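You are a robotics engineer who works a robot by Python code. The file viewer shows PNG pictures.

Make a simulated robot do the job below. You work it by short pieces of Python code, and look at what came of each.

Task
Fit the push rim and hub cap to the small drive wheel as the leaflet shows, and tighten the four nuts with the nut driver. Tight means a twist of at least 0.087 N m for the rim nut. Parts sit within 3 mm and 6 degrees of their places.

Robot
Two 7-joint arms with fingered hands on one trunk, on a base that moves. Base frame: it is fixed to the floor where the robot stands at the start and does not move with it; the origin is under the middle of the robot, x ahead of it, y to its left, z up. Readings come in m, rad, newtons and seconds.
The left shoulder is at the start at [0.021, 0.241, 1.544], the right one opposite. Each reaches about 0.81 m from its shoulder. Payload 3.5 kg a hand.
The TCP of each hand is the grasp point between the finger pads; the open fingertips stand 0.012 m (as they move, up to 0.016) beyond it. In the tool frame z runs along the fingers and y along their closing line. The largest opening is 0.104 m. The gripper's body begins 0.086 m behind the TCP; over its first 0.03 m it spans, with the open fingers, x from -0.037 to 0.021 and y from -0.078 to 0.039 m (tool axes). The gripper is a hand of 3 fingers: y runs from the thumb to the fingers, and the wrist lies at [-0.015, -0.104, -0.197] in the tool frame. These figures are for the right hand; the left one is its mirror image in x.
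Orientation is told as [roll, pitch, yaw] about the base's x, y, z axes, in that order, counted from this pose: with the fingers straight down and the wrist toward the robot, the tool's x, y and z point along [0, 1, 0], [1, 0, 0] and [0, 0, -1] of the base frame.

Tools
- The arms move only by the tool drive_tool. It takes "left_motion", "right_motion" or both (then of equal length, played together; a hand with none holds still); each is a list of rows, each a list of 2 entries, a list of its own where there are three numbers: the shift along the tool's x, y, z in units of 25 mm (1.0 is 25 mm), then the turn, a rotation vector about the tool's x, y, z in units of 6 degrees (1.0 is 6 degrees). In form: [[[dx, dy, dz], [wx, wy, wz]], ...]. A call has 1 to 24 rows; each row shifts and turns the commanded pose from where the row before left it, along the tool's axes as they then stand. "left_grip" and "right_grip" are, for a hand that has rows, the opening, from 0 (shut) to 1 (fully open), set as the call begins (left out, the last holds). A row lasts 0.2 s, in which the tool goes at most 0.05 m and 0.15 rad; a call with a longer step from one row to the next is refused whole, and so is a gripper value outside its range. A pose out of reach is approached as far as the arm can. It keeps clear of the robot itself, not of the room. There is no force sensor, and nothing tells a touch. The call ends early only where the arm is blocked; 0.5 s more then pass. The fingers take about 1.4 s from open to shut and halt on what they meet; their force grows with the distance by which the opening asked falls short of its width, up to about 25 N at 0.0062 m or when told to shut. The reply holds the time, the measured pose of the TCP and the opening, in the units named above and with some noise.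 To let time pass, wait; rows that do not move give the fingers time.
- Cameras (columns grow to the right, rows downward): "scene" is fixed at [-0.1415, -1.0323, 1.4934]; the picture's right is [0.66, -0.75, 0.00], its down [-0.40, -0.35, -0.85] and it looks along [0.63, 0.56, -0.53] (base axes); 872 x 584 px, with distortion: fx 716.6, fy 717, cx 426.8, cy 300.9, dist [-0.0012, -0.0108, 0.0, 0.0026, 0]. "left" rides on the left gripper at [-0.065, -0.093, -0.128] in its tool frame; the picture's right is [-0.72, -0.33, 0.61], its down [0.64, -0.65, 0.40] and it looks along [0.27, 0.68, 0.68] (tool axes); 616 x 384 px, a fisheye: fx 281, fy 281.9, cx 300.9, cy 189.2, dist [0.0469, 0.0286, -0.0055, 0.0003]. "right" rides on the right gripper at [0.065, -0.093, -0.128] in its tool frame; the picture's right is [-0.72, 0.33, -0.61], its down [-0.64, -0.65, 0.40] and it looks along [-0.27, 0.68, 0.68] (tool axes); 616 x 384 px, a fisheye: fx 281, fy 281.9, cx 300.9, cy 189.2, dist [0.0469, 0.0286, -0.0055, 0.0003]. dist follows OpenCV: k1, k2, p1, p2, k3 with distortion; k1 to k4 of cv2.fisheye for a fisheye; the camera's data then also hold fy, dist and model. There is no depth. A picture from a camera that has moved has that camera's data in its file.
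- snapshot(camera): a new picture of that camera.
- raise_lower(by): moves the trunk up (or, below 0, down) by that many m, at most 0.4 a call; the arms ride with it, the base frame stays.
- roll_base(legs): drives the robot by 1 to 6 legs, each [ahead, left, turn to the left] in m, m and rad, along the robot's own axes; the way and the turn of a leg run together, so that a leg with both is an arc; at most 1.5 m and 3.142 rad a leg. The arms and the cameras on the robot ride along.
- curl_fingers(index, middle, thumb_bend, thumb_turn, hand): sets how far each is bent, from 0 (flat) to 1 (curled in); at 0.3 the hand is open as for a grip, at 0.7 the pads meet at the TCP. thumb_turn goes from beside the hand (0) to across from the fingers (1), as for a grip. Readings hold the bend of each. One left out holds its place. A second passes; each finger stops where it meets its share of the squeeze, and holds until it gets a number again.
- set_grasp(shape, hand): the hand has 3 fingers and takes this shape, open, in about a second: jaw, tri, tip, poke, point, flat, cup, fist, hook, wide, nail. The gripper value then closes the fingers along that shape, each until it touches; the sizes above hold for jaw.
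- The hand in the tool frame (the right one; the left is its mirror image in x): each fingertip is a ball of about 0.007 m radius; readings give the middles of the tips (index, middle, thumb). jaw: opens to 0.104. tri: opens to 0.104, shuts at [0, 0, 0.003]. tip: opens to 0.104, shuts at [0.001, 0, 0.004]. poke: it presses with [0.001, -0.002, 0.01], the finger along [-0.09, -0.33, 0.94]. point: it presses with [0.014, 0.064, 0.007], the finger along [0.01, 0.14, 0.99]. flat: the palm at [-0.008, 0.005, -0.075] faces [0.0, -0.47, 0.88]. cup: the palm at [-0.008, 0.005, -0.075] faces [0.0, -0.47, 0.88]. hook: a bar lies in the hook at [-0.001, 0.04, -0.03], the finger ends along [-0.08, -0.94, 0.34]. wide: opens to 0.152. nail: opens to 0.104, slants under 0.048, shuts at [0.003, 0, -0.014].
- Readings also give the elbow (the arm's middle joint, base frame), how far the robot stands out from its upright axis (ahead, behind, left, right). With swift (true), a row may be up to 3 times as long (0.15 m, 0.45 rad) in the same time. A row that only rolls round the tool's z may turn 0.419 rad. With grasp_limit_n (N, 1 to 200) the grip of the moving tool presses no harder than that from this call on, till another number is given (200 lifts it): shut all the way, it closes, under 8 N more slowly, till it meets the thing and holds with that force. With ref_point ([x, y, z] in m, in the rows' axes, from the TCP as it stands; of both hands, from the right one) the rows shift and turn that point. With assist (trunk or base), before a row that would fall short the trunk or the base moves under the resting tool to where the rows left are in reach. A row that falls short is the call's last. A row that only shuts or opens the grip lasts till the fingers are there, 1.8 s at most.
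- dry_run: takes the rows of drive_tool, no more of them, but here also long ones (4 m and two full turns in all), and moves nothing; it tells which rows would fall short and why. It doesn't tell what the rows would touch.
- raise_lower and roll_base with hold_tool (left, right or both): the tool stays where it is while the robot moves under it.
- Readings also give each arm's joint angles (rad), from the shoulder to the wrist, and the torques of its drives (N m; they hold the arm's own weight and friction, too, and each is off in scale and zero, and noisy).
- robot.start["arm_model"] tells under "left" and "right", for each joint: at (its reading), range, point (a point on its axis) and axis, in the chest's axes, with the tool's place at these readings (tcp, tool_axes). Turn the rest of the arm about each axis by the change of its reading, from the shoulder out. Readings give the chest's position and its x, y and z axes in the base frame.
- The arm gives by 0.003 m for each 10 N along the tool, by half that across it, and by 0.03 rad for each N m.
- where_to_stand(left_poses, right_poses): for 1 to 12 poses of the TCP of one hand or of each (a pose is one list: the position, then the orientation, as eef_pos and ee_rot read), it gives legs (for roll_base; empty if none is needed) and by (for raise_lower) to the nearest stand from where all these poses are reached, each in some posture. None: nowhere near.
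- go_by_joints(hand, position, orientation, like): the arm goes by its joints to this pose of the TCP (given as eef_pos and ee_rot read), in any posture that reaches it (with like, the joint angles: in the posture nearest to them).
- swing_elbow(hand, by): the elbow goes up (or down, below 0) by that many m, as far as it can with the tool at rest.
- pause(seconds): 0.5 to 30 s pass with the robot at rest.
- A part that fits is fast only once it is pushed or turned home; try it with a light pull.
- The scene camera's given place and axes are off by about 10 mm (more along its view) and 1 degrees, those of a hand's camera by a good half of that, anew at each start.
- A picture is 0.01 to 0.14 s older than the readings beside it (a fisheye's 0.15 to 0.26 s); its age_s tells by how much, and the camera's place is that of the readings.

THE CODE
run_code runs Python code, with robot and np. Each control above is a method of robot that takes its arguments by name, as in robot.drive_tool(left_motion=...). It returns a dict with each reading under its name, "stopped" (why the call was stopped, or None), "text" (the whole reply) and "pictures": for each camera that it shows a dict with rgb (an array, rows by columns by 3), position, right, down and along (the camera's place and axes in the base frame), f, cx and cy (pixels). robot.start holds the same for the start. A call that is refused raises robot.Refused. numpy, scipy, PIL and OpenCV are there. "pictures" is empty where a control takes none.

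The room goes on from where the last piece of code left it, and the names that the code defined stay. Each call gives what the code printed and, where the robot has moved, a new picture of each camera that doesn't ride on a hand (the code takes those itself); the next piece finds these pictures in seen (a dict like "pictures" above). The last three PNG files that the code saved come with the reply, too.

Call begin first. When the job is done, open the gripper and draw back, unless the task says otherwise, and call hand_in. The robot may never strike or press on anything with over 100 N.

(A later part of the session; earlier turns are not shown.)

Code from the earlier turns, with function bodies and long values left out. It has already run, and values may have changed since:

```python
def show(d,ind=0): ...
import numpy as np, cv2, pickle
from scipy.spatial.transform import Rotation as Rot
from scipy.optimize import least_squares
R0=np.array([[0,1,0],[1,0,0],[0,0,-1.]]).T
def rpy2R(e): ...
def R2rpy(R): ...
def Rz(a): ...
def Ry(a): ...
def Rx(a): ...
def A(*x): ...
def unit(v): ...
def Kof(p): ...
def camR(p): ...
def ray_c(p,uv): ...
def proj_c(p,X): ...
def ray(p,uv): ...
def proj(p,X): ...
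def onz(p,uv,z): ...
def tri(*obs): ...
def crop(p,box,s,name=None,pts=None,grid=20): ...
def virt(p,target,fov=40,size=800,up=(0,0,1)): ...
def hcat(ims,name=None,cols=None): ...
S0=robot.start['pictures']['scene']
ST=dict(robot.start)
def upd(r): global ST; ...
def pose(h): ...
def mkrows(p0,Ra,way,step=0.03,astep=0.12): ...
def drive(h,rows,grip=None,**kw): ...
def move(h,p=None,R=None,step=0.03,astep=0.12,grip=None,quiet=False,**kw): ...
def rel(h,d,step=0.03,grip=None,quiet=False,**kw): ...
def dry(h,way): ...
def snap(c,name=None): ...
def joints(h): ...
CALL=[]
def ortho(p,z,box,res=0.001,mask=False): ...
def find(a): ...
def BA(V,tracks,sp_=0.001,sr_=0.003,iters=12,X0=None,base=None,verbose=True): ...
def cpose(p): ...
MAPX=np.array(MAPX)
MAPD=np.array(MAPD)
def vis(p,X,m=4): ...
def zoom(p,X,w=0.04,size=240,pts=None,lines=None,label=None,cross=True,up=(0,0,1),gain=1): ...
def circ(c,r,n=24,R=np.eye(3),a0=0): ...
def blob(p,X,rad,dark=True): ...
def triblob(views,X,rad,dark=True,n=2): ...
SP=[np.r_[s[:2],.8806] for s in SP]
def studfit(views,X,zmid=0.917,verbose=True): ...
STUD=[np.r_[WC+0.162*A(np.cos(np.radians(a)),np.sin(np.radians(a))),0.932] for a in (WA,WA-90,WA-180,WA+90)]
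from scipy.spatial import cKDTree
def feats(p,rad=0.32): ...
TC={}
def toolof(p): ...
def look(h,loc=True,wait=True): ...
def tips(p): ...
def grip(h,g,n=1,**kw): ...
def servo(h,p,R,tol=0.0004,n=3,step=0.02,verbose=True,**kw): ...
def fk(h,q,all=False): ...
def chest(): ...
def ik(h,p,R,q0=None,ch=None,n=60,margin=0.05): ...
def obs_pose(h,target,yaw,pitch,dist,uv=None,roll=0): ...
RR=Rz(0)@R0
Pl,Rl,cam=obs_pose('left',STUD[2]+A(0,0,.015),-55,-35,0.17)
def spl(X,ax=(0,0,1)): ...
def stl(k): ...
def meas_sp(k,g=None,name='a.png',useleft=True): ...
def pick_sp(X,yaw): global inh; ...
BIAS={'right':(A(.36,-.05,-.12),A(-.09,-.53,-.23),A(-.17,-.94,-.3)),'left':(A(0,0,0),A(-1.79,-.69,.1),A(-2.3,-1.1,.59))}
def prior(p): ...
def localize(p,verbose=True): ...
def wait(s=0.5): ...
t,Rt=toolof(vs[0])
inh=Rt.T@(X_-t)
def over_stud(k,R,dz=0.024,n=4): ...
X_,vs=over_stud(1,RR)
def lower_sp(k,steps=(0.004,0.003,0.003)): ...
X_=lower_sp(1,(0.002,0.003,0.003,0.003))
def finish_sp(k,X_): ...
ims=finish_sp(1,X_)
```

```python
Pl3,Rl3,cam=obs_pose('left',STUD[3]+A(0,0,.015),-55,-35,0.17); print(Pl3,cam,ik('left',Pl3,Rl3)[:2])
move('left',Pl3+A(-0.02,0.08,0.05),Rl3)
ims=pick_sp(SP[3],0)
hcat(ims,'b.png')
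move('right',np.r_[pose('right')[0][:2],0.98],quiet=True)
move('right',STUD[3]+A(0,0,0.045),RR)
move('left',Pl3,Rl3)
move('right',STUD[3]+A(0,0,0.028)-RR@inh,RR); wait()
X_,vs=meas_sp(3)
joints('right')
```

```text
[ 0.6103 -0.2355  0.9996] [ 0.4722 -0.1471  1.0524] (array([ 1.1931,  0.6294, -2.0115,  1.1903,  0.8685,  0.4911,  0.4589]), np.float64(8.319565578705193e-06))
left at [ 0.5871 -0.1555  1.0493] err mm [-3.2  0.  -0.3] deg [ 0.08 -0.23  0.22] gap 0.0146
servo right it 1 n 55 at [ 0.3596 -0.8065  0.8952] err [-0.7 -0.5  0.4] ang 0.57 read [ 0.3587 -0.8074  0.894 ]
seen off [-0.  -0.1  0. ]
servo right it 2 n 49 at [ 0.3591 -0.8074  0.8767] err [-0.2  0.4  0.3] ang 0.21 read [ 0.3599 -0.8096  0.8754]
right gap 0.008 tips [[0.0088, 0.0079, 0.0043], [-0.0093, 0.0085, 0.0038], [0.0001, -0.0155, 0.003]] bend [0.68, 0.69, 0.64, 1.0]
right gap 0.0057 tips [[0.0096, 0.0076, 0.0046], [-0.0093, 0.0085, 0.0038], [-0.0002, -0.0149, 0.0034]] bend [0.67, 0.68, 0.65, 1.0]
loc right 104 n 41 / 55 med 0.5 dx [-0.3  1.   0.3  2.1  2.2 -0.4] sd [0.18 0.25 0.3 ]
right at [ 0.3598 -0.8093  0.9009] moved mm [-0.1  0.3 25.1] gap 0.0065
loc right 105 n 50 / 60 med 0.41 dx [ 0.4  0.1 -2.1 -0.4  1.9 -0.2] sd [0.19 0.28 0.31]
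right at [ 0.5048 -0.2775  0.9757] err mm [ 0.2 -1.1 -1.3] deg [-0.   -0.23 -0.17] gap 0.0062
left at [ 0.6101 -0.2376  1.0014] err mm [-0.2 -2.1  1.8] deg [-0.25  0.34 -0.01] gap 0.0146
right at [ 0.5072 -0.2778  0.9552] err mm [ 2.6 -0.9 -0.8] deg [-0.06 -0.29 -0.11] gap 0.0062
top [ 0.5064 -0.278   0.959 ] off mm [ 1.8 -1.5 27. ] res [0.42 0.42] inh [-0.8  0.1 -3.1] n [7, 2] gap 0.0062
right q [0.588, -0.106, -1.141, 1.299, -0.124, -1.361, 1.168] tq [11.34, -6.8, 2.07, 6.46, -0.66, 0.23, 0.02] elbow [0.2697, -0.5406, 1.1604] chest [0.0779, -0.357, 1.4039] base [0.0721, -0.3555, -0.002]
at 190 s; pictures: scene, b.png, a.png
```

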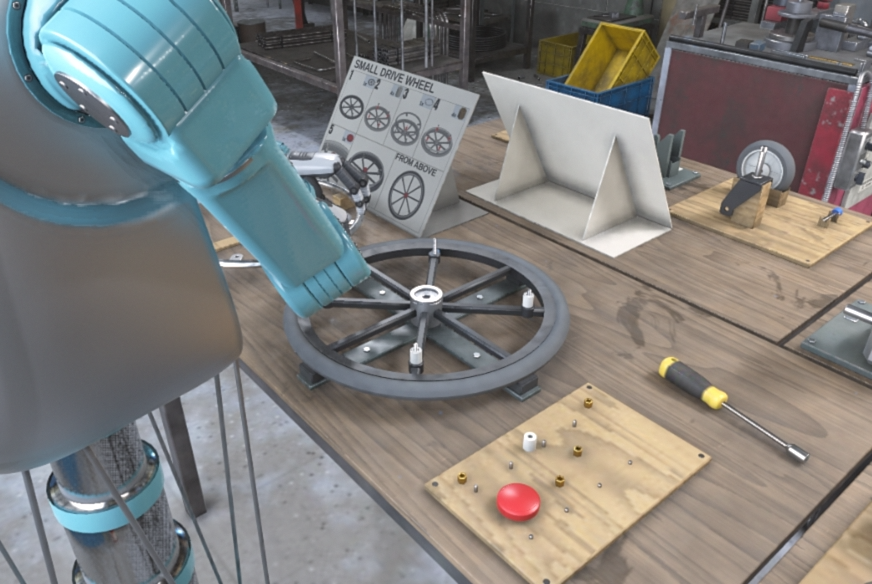

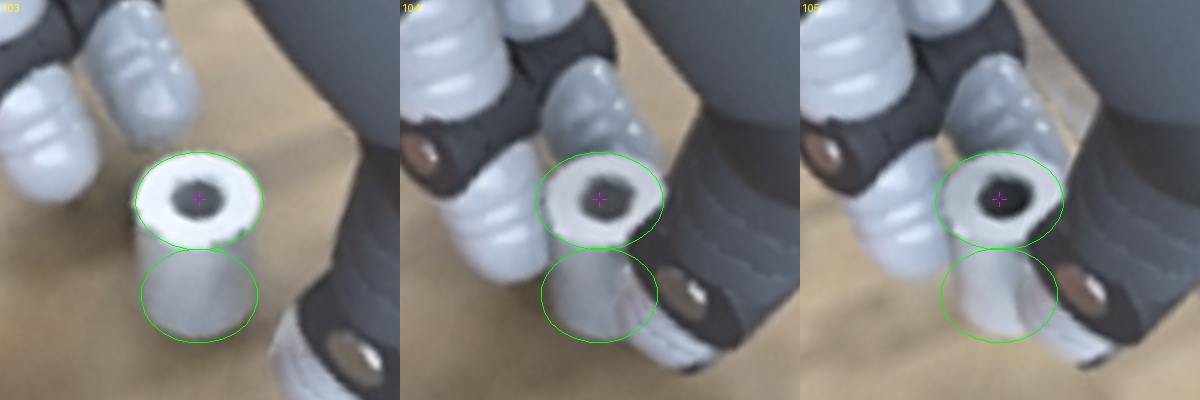

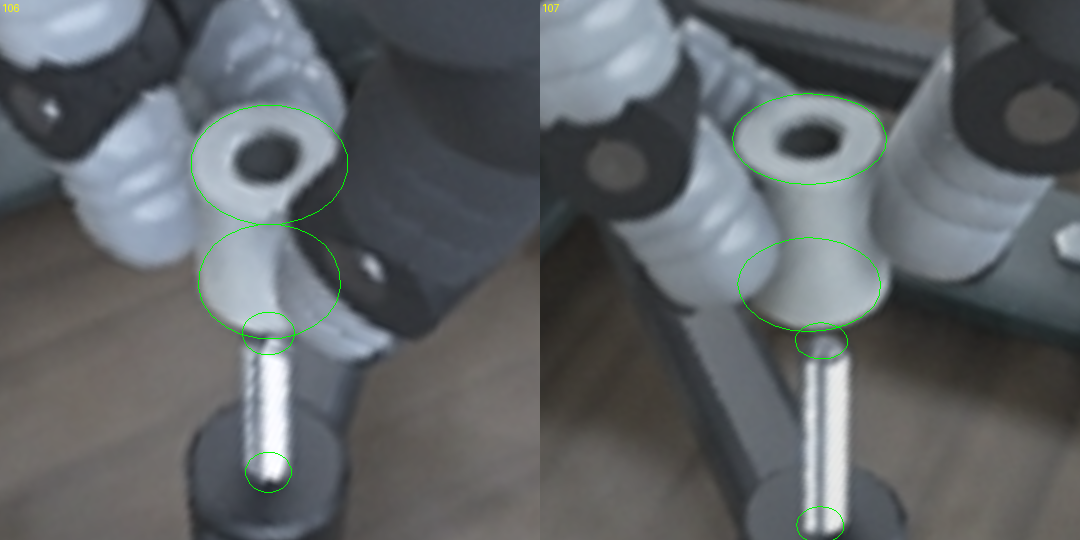

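```python
t,Rt=toolof(vs[0]); inh=Rt.T@(X_-t)
rel('right',(-0.0013,0.0011,-0.003)); wait()
X_,vs=meas_sp(3,name='b.png')
X_=lower_sp(3,(0.002,0.003,0.003,0.003))
```

```text
right at [ 0.5037 -0.2772  0.951 ] moved mm [-3.5  0.5 -4.5] gap 0.0062
top [ 0.5049 -0.2781  0.9556] off mm [ 0.3 -1.7 23.6] res [0.35 0.35] inh [-1.   0.5 -2.8] n [9, 0] gap 0.0062
top [ 0.505  -0.2783  0.9544] off mm [ 0.4 -1.9 22.4] res 0.0 inh [-1.   0.5 -3.1] n [10] gap 0.0062
top [ 0.5048 -0.2776  0.9516] off mm [ 0.2 -1.2 19.6] res 0.0 inh [-1.   0.5 -3.1] n [7] gap 0.0062
top [ 0.5058 -0.2782  0.9489] off mm [ 1.2 -1.8 16.9] res 0.0 inh [-1.2  0.8 -3.1] n [7] gap 0.0062
top [ 0.5053 -0.2781  0.9457] off mm [ 0.7 -1.7 13.7] res 0.0 inh [-1.2  0.8 -3.1] n [7] gap 0.0062
at 195 s; pictures: scene, b.png, a.png
```

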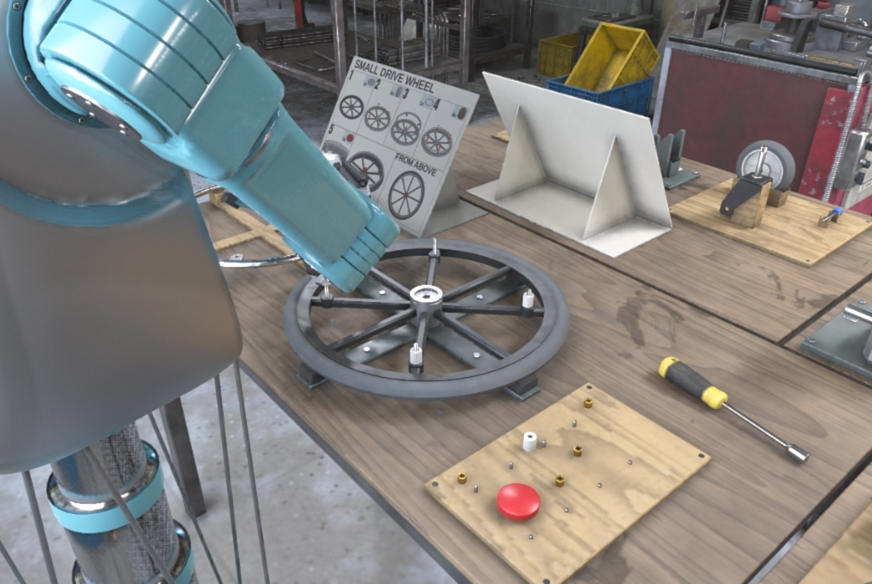

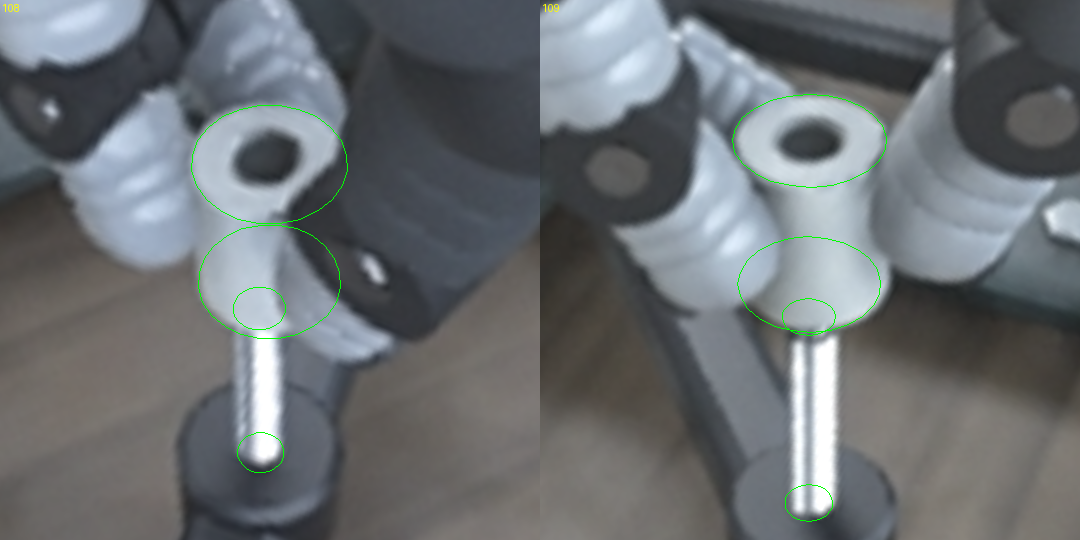

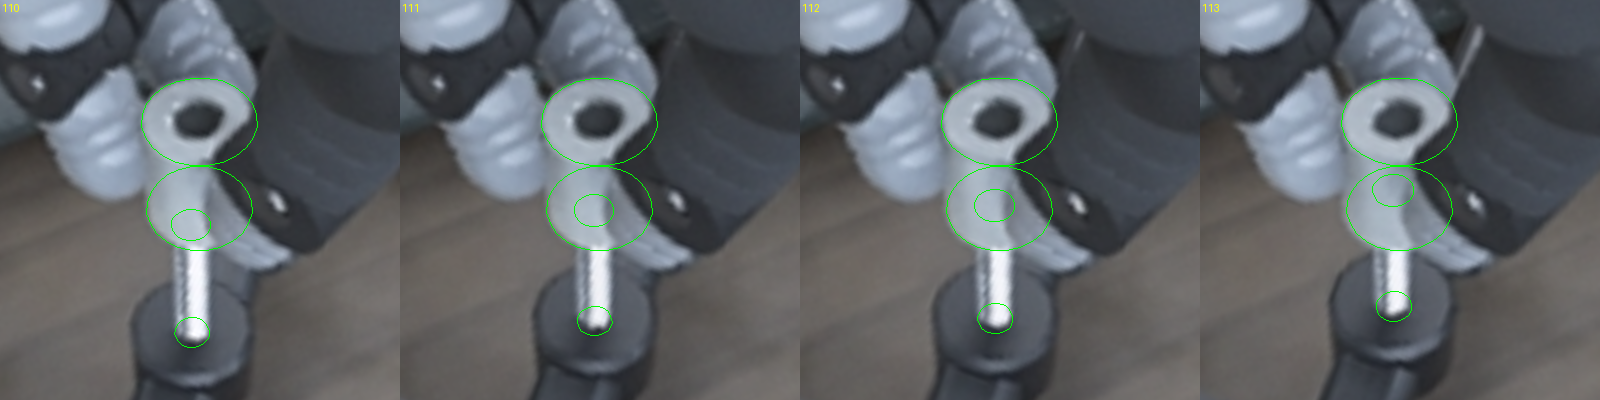

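```python
ims=finish_sp(3,X_)
move('left',(0.50,0.0,1.08),R0)
ims+=pick_sp(SP[2],40)
hcat(ims,'a.png',3)
move('right',np.r_[pose('right')[0][:2],1.0],quiet=True)
move('right',(0.52,-0.55,1.02),Rz(10)@R0)
```

```text
right at [ 0.5039 -0.2763  0.9178] moved mm [ -0.4   0.5 -23.7] gap 0.0062
loc right 114 n 4 / 6 med 0.37 dx [ 1.  -0.8  0.7 -0.3 -2.5 -2.8] sd [0.39 0.42 0.55]
right gap 0.0307 tips [[0.0081, 0.0227, 0.0039], [-0.0086, 0.0229, 0.0044], [-0.0006, -0.0239, 0.0032]] bend [0.58, 0.58, 0.58, 1.0]
right at [ 0.5019 -0.2788  0.9544] moved mm [-2.  -2.4 36.5] gap 0.0307
loc right 115 n 8 / 11 med 0.51 dx [ 0.7 -0.4 -0.1 -0.7 -0.4 -0.6] sd [0.37 0.4  0.48]
left at [0.5005 0.0021 1.0804] err mm [0.5 2.1 0.4] deg [-0.06 -0.23 -0.17] gap 0.0146
servo right it 1 n 20 at [ 0.4607 -0.6998  0.8952] err [-0.8 -0.2  0.4] ang 0.38 read [ 0.4622 -0.7002  0.8944]
seen off [-0.5  0.2  0. ]
servo right it 2 n 22 at [ 0.4604 -0.7004  0.8776] err [-1.   0.7 -0.6] ang 0.31 read [ 0.4612 -0.7012  0.8762]
right gap 0.0075 tips [[0.0089, 0.0098, 0.0035], [-0.0094, 0.0078, 0.0044], [-0.0004, -0.014, 0.0024]] bend [0.67, 0.69, 0.65, 1.0]
right gap 0.0071 tips [[0.0102, 0.0104, 0.0044], [-0.0079, 0.0071, 0.0043], [-0.0004, -0.014, 0.0024]] bend [0.67, 0.69, 0.65, 1.0]
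loc right 121 n 12 / 13 med 0.33 dx [-0.1 -0.5  0.3 -0.3  0.  -0.6] sd [0.29 0.38 0.32]
right at [ 0.4595 -0.7016  0.9021] moved mm [-1.7 -0.5 25.9] gap 0.0065
loc right 122 n 19 / 25 med 0.36 dx [ 0.9 -0.7 -0.9 -0.2  0.7 -0.7] sd [0.24 0.24 0.25]
right at [ 0.5204 -0.5514  1.021 ] err mm [ 0.4 -1.4  1. ] deg [0.28 0.4  0.03] gap 0.0064
at 216 s; pictures: scene, a.png
```

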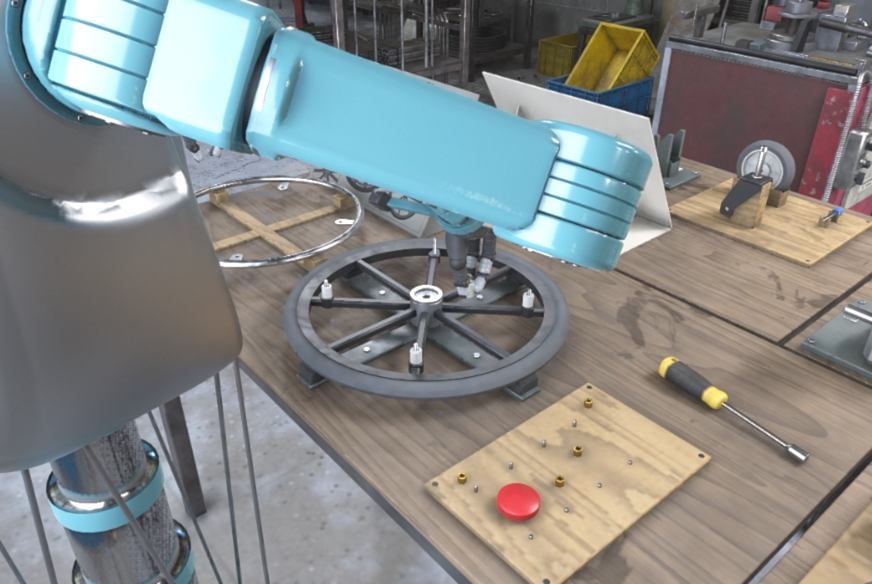

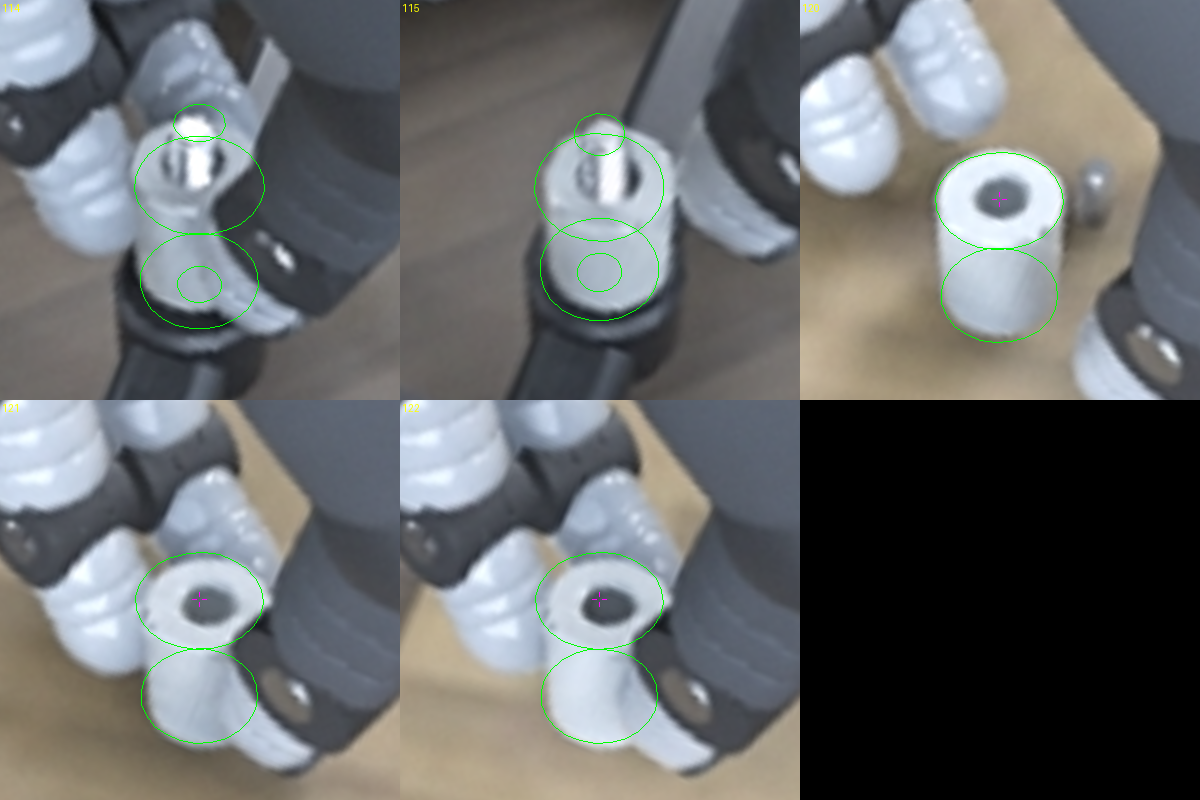

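```python
r=upd(robot.roll_base(legs=[[0.06,0.135,0.0]])); joints('right')
RR=Rz(10)@R0
Pt=A(0.56,-0.30,0.975)
Pl4,Rl4,cam=obs_pose('left',Pt-A(0,0,.005),-50,-35,0.17); print(Pl4,cam,ik('left',Pl4,Rl4)[:2])
move('right',Pt,RR)
move('left',Pl4+A(0,0.05,0.03),Rl4); move('left',Pl4,Rl4); wait()
X_,vs=meas_sp(0)
```

```text
right q [1.077, 0.895, -1.585, 1.957, 0.483, -0.997, 1.208] tq [12.15, 3.69, 5.14, 2.77, -0.46, 0.12, 0.01] elbow [0.3394, -0.6791, 1.2967] chest [0.1368, -0.2185, 1.4052] base [0.1307, -0.2161, 0.002]
[ 0.6617 -0.25    1.0226] [ 0.5164 -0.174   1.0754] (array([ 0.8183,  0.3877, -1.3195,  1.3264,  0.3412, -0.0936,  0.5646]), np.float64(1.3552903901067165e-05))
right at [ 0.5584 -0.2993  0.974 ] err mm [-1.6  0.7 -1. ] deg [0.   0.   0.37] gap 0.0058
left at [ 0.6631 -0.1992  1.0541] err mm [1.4 0.8 1.5] deg [-0.04  0.03 -0.11] gap 0.0145
left at [ 0.6623 -0.2512  1.0236] err mm [ 0.6 -1.2  1. ] deg [ 0.02  0.14 -0.03] gap 0.0145
top [ 0.5592 -0.2992  0.9771] off mm [-171.2   16.2   45.1] res [0.26 0.26] inh [ 0.4  0.1 -2.5] n [7, 0] gap 0.0038
at 224 s; pictures: scene, a.png
```

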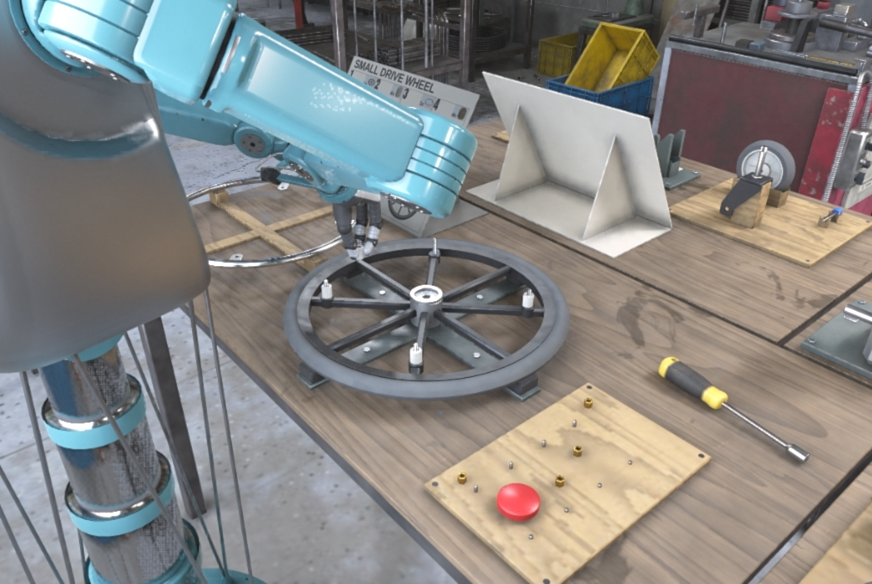

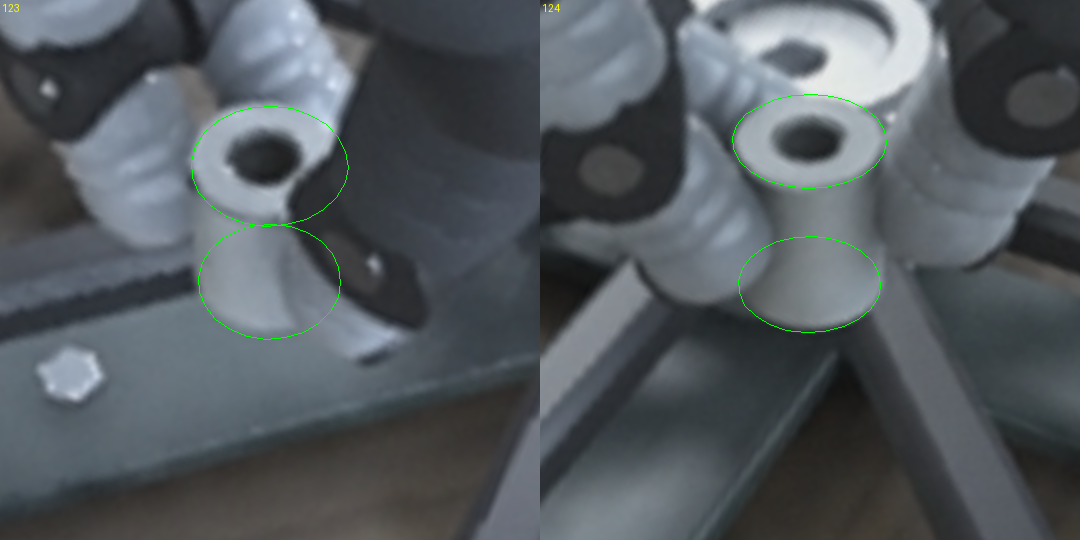

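```python
t,Rt=toolof(vs[0]); inh=Rt.T@(X_-t)
Pl5,Rl5,cam=obs_pose('left',STUD[0]+A(0,0,.01),-20,-25,0.27,uv=(470,130)); print(Pl5,cam,ik('left',Pl5,Rl5)[:2])
move('left',Pl4+A(0.0,0.14,0.03),Rz(-30)@Ry(-25)@R0)
X_,vs=over_stud(0,RR)
l=look('left'); s=look('scene')
hcat([zoom(p,X_-A(0,0,.018),0.06,540,lines=spl(X_)+stl(0),cross=False)['im'] for p in (vs[0],l,s)],'a.png')
```

```text
[ 0.711  -0.1539  1.0066] [ 0.558  -0.1646  1.085 ] (array([ 0.4956,  0.2113, -0.6814,  1.3759,  0.0565, -0.6009,  0.4453]), np.float64(9.881386907867695e-06))
left at [ 0.6598 -0.1078  1.0511] err mm [-1.9  2.2 -1.5] deg [-0.02 -0.03  0.21] gap 0.0145
top [ 0.7318 -0.3172  0.9593] off mm [ 1.4 -1.8 27.3] res 0.0 inh [-0.2  1.3 -2.5] n [3] gap 0.006
top [ 0.7304 -0.3151  0.956 ] off mm [ 0.   0.3 24. ] res 0.0 inh [-0.2  1.3 -2.5] n [3] gap 0.006
loc: few 3
at 230 s; pictures: scene, a.png
```

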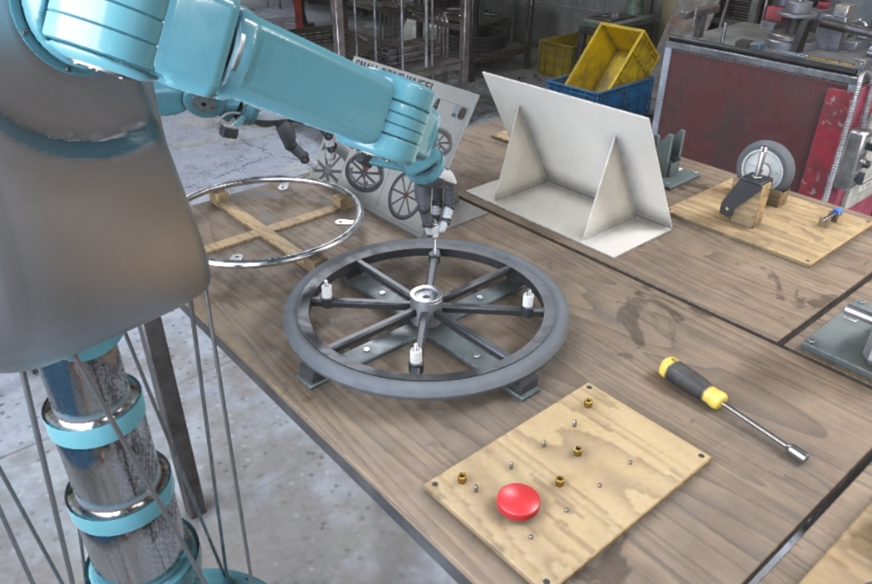

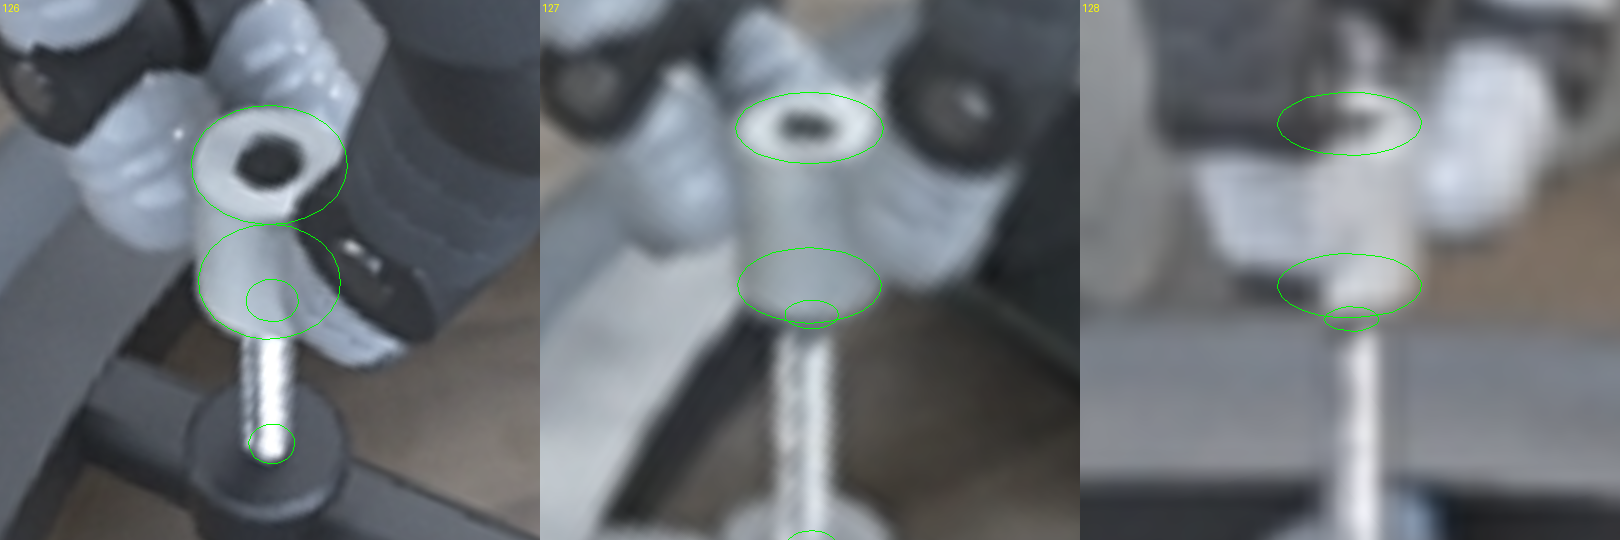

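```python
X_=lower_sp(0,(0.003,0.003,0.003,0.003))
```

```text
top [ 0.7304 -0.3155  0.9527] off mm [ 0.  -0.1 20.7] res 0.0 inh [-0.2  1.3 -2.5] n [1] gap 0.006
top [ 0.73   -0.3148  0.95  ] off mm [-0.4  0.6 18. ] res 0.0 inh [-0.2  1.3 -2.5] n [3] gap 0.006
top [ 0.7298 -0.3159  0.9478] off mm [-0.6 -0.5 15.8] res 0.0 inh [-0.3  1.2 -2.5] n [3] gap 0.0064
top [ 0.7304 -0.3161  0.9428] off mm [ 0.  -0.7 10.8] res 0.0 inh [-0.2  1.2 -2.5] n [2] gap 0.0063
at 235 s; pictures: scene, a.png
```

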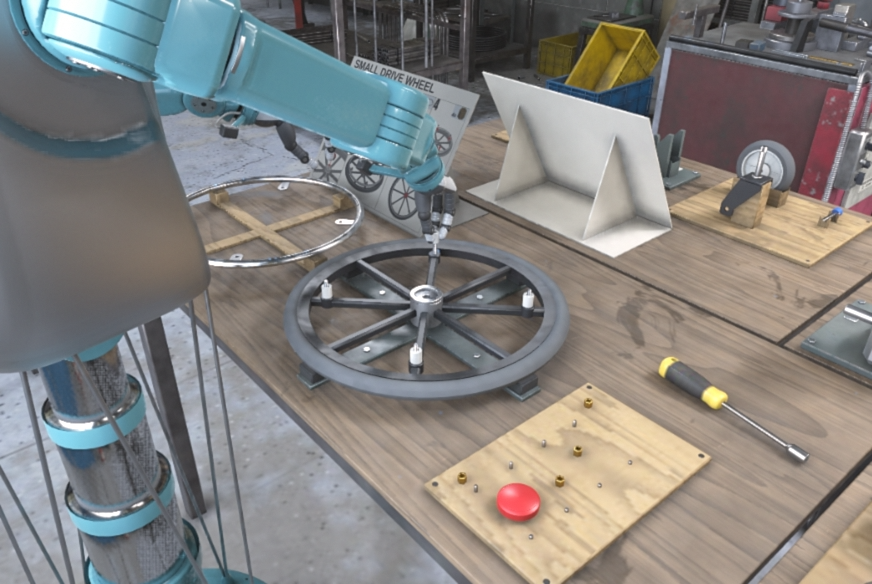

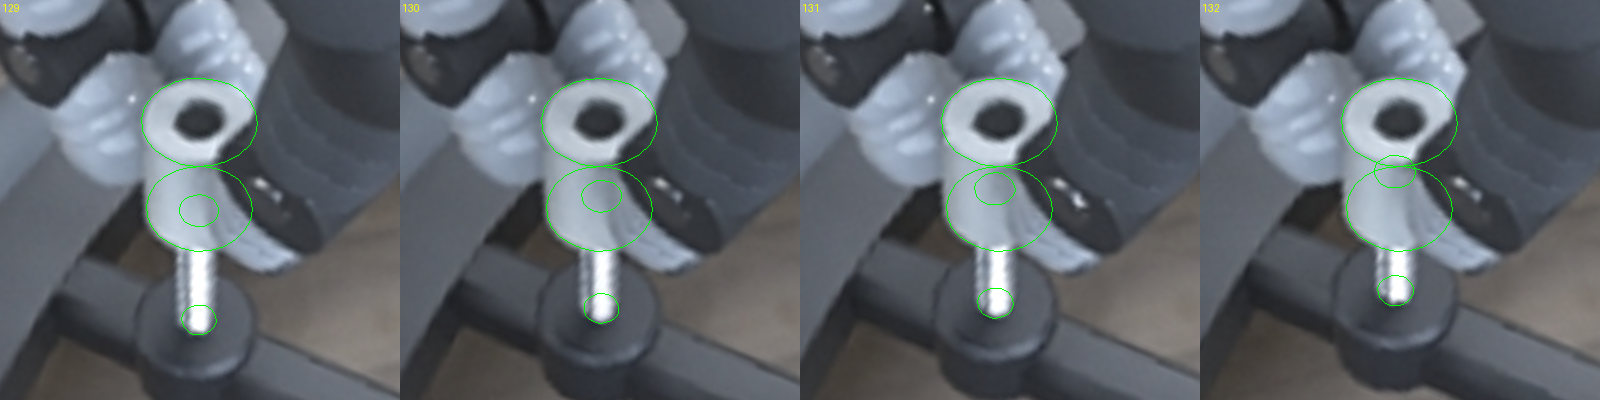

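```python
ims=finish_sp(0,X_)
hcat(ims,'b.png')
move('right',(0.66,-0.33,1.03),RR)
upd(robot.set_grasp(shape='jaw',hand='right')); upd(robot.set_grasp(shape='jaw',hand='left'))
RV=[]
move('right',(0.55,-0.40,1.03),R0,quiet=True)
for P,yw,pt in[((0.62,0.22,1.0),0,0),((0.50,0.20,1.0),25,0),((0.60,0.05,1.0),0,5)]:
    move('left',P,Rz(yw)@Ry(pt)@R0); wait(); RV.append(look('left'))
move('left',(0.50,0.25,1.05),R0)
for P,yw,pt in[((0.55,-0.16,1.0),0,0),((0.66,-0.12,1.0),15,0)]:
    move('right',P,Rz(yw)@Ry(pt)@R0); wait(); RV.append(look('right'))
hcat([p['rgb'] for p in RV],'a.png',3)
```

```text
right at [ 0.729  -0.3175  0.9221] moved mm [ -0.3  -1.3 -18. ] gap 0.0063
loc right 133 n 2 / 5 med 2.41 dx [-0.2 -0.3 -0.7 -1.4  1.   0.2] sd [0.5  0.49 0.57]
right gap 0.0303 tips [[0.0089, 0.0234, 0.0047], [-0.0087, 0.0234, 0.0038], [-0.0003, -0.0236, 0.0023]] bend [0.58, 0.58, 0.58, 1.0]
right at [ 0.7275 -0.316   0.9581] moved mm [-1.4  1.4 36. ] gap 0.0303
loc right 134 n 2 / 7 med 1.81 dx [-0.2 -0.1 -0.4  0.5  0.8 -0.4] sd [0.45 0.44 0.62]
right at [ 0.6626 -0.3321  1.0275] err mm [ 2.6 -2.1 -2.5] deg [ 0.06  0.01 -0.26] gap 0.0303
left at [0.6206 0.2199 0.9991] err mm [ 0.6 -0.1 -0.9] deg [-0.17  0.06 -0.11] gap 0.0976
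loc left 135 n 13 / 21 med 0.52 dx [ 0.5 -1.   0.5 -2.9 -1.2 -1.4] sd [0.45 0.45 0.55]
left at [0.4976 0.199  1.0017] err mm [-2.4 -1.   1.7] deg [-0.11 -0.3   0.32] gap 0.0976
loc left 136 n 14 / 20 med 0.36 dx [-0.  -1.  -0.1 -2.4  0.3 -1.9] sd [0.48 0.47 0.56]
left at [0.5995 0.0505 1.0008] err mm [-0.5  0.5  0.8] deg [ 0.06 -0.07 -0.52] gap 0.0976
loc left 137 n 22 / 25 med 0.45 dx [ 0.4 -1.  -0.  -2.3 -0.4 -1.4] sd [0.4  0.45 0.43]
left at [0.5006 0.2493 1.0503] err mm [ 0.6 -0.7  0.3] deg [-0.12  0.46  0.4 ] gap 0.0976
right at [ 0.55   -0.1587  0.9996] err mm [ 0.   1.3 -0.4] deg [-0.17 -0.34 -0.17] gap 0.1032
loc right 138 n 24 / 34 med 0.47 dx [ 0.8 -0.8  0.2 -2.  -0.7 -1.3] sd [0.4  0.42 0.37]
right at [ 0.659 -0.121  0.998] err mm [-1. -1. -2.] deg [ 0.3   0.2  -0.28] gap 0.1032
loc right 139 n 23 / 31 med 0.54 dx [ 0.5 -0.6 -0.3 -1.7  0.9 -1.8] sd [0.39 0.44 0.47]
at 262 s; pictures: scene, b.png, a.png
```

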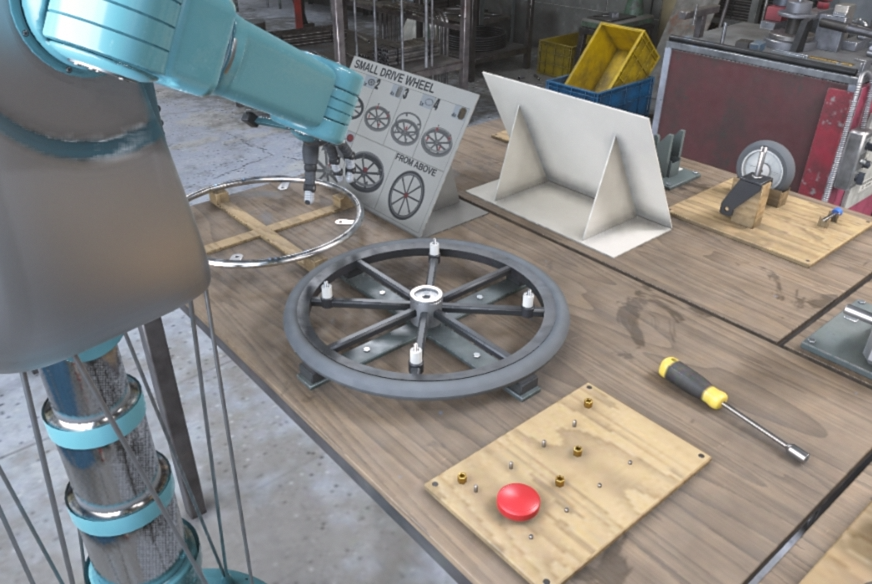

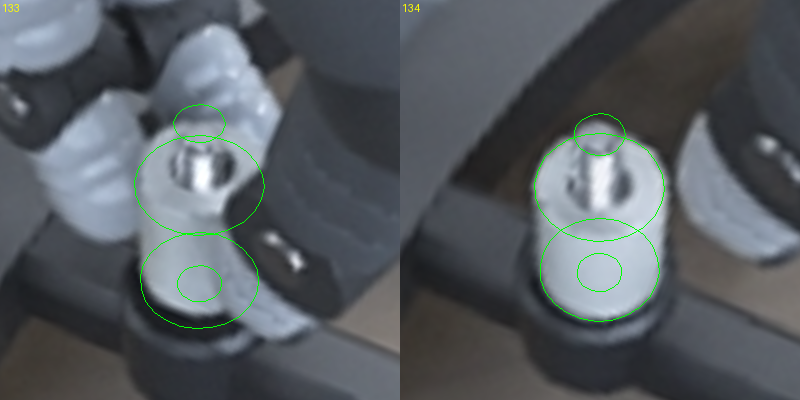

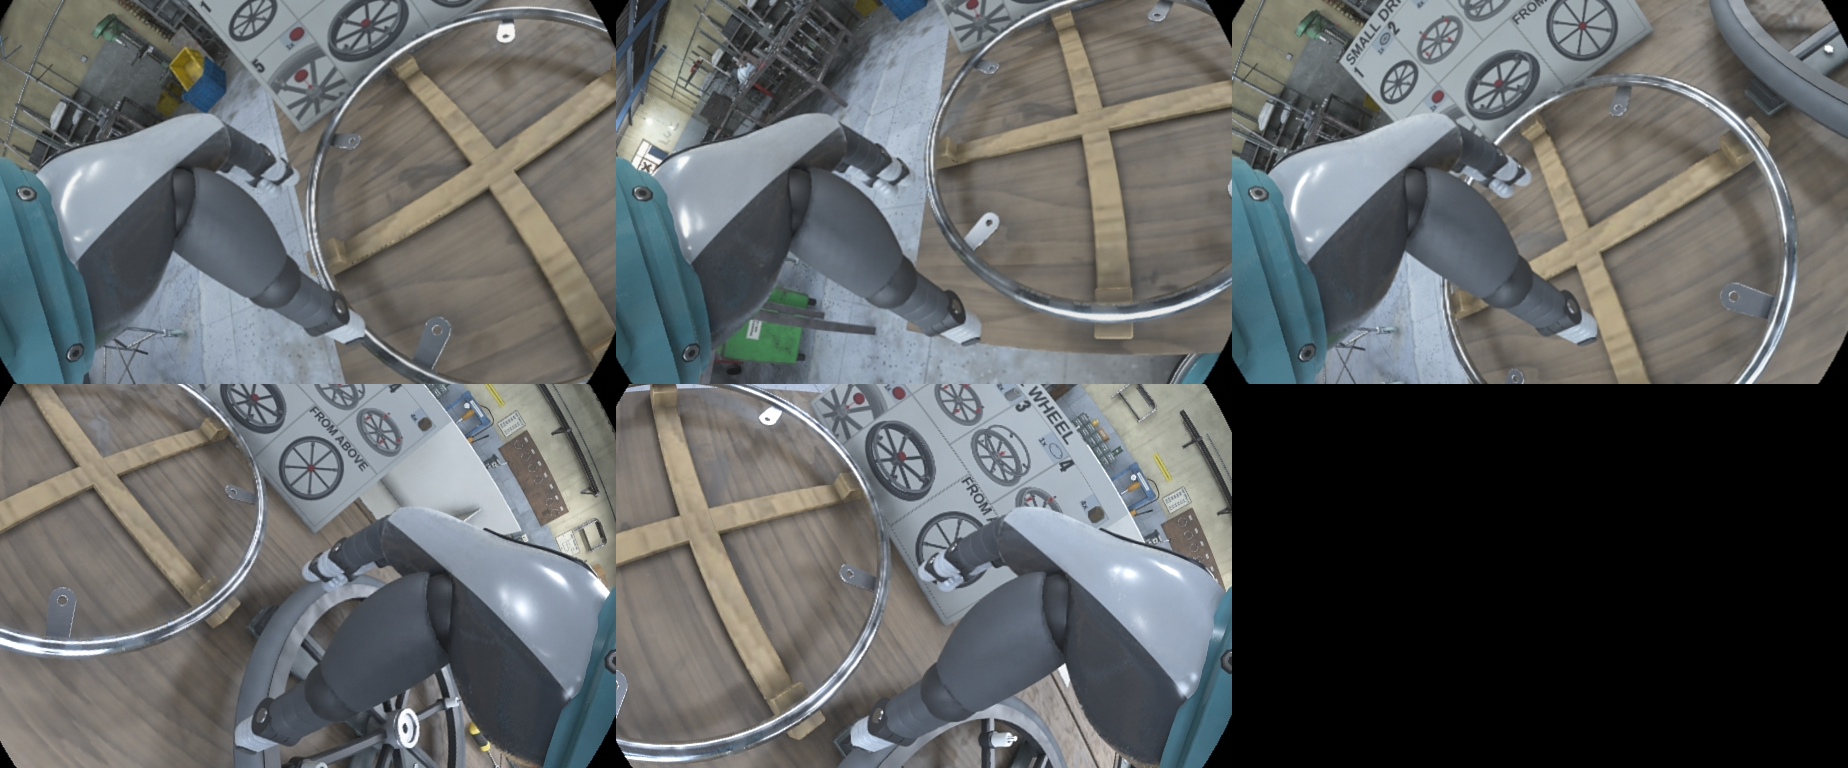

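```python
print(ST['left_fingertips'],ST['left_bend'],ST['right_fingertips'],ST['right_bend'])
H=[tri((RV[0],(352,143)),(RV[1],(991-616,69)),(RV[4],(770-616,416-384))),
   tri((RV[0],(505,33)),(RV[2],(1617-1232,107)),(RV[3],(231,490-384)),(RV[4],(846-616,573-384))),
   tri((RV[2],(1733-1232,296)),(RV[3],(63,600-384))),
   tri((RV[0],(438,329)),(RV[1],(990-616,221)))]
for h in H: print(h)
H=np.array([h[0] for h in H]); RC=H.mean(0); print(RC)
for t in H: print(np.linalg.norm((t-RC)[:2]),np.degrees(np.arctan2(t[1]-RC[1],t[0]-RC[0])))
VV=RV+CALL[-2:]+[S0]
ims=[]
for X_ in H:
    vs=[p for p in VV if vis(p,X_)]; vs.sort(key=lambda p:np.linalg.norm(cpose(p)[0]-X_)/p['f']); vs=(vs+vs)[:4]
    ims+=[zoom(p,X_,0.09,400,lines=[circ(X_,.004)])['im'] for p in vs]
hcat(ims,'a.png',4)
```

```text
[[-0.0057, 0.056, 0.0037], [0.0116, 0.0589, 0.0029], [0.0005, -0.0592, 0.0017]] [0.32, 0.31, 0.33, 0.97] [[0.0063, 0.0546, 0.0032], [-0.0116, 0.059, 0.0038], [0.0002, -0.0602, 0.0028]] [0.33, 0.3, 0.33, 0.97]
(array([0.7789, 0.1629, 0.8823]), array([2.3, 1.4, 3.8]))
(array([ 0.7326, -0.0613,  0.8906]), array([2.4, 0.6, 1.1, 2. ]))
(array([ 0.5137, -0.0243,  0.8822]), array([0.4, 0.4]))
(array([0.5521, 0.1979, 0.8863]), array([0.7, 0.5]))
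[0.6443 0.0688 0.8853]
0.16423225564584445 34.95706538629645
0.15717600212984212 -55.848617831167516
0.16040533633852766 -144.51439388477849
0.1586484535979589 125.54345051564835
at 262 s; pictures: a.png
```

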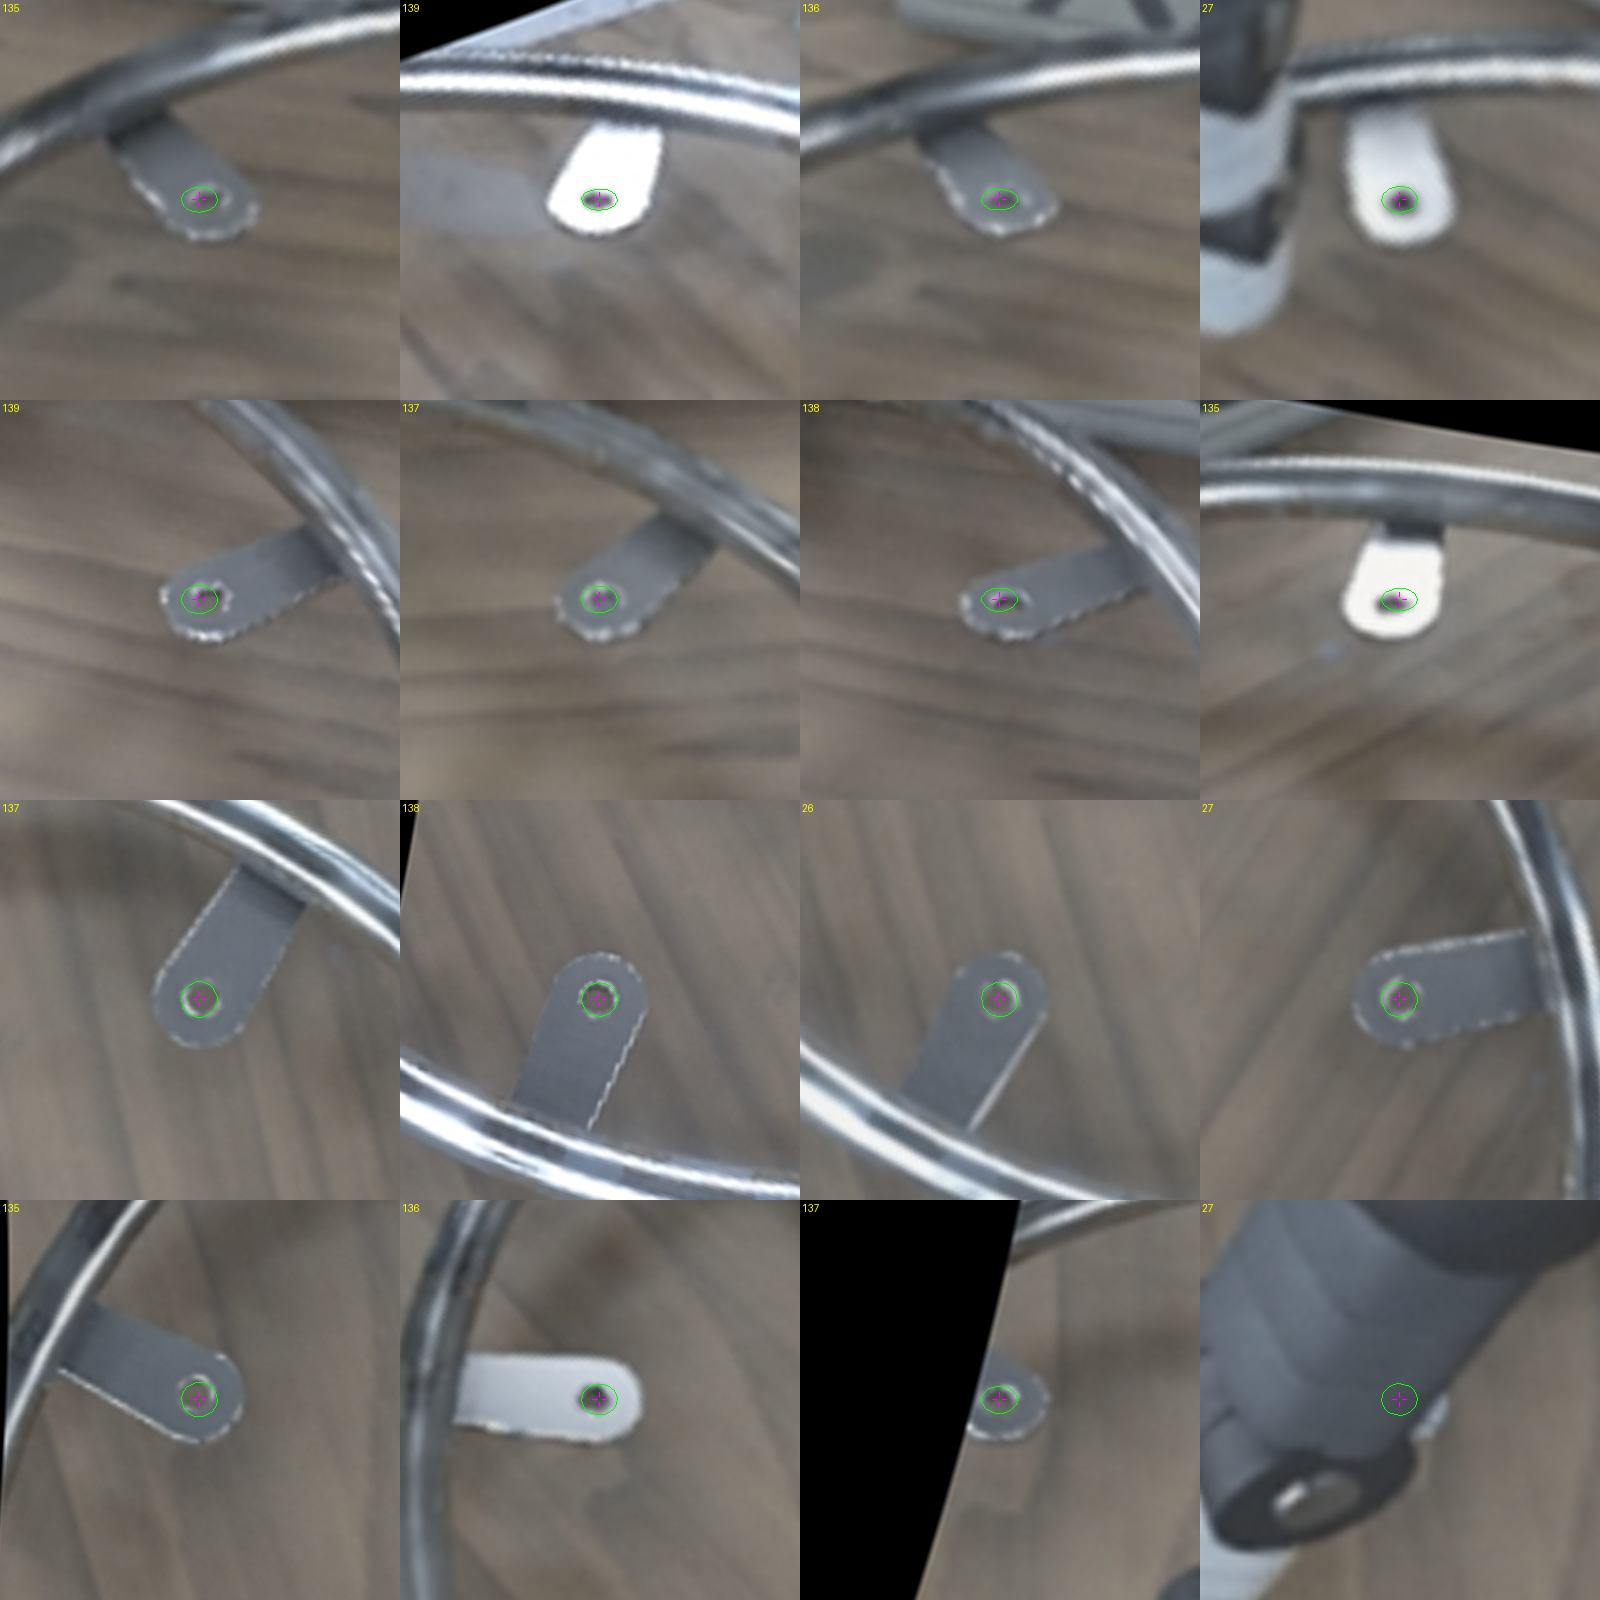

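```python
ob=[[(206,199),(198,200),(203,199),(202,202)],[(207,197),(201,197),(205,202),(193,204)],[(200,200),(199,199),(202,198),(200,198)],[(197,194),(196,197),(200,197)]]
OB=[]
for k,X_ in enumerate(H):
    vs=[p for p in VV if vis(p,X_)]; vs.sort(key=lambda p:np.linalg.norm(cpose(p)[0]-X_)/p['f'])
    for p,uv in zip(vs,ob[k]): OB.append((k,zoom(p,X_,0.09,400),uv))
def holes(c,a): return np.array([c+0.162*A(np.cos(np.radians(a+d)),np.sin(np.radians(a+d)),0) for d in(0,-90,-180,90)])
r=least_squares(lambda x:np.concatenate([proj(v,holes(x[:3],x[3])[k])[0]-uv for k,v,uv in OB]),[*RC,35.],x_scale=[1e-3]*3+[.3])
print(r.x,(r.fun*.09/400*1e3).round(1)); RC=r.x[:3]; RA=r.x[3]
def ringpt(a,r=0.2,z=0.897,c=None): c=RC if c is None else c; return A(c[0]+r*np.cos(np.radians(a)),c[1]+r*np.sin(np.radians(a)),z)
ims=[]
for a in(-100,-10,80,170):
    X_=ringpt(a); vs=[p for p in VV if vis(p,X_)]; vs.sort(key=lambda p:np.linalg.norm(cpose(p)[0]-X_)/p['f']); vs=(vs[:3]+vs[-1:]+vs)[:4]
    ims+=[zoom(p,X_,0.09,400,lines=[np.array([ringpt(a+d) for d in np.arange(-20,21,2)])])['im'] for p in vs]
hcat(ims,'a.png',4)
```

```text
[ 0.6459  0.0687  0.8833 35.209 ] [-0.7 -0.1  0.4 -0.3 -0.1 -0.2 -0.1 -0.6  1.4 -0.3  0.4  0.1  1.9  0.7 -1.8  0.7 -0.1 -0.6  0.2  0.1 -0.5  0.5  0.2 -0.1 -0.5 -1.1 -1.3  0.  -0.2  0.1]
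at 262 s; pictures: a.png
```

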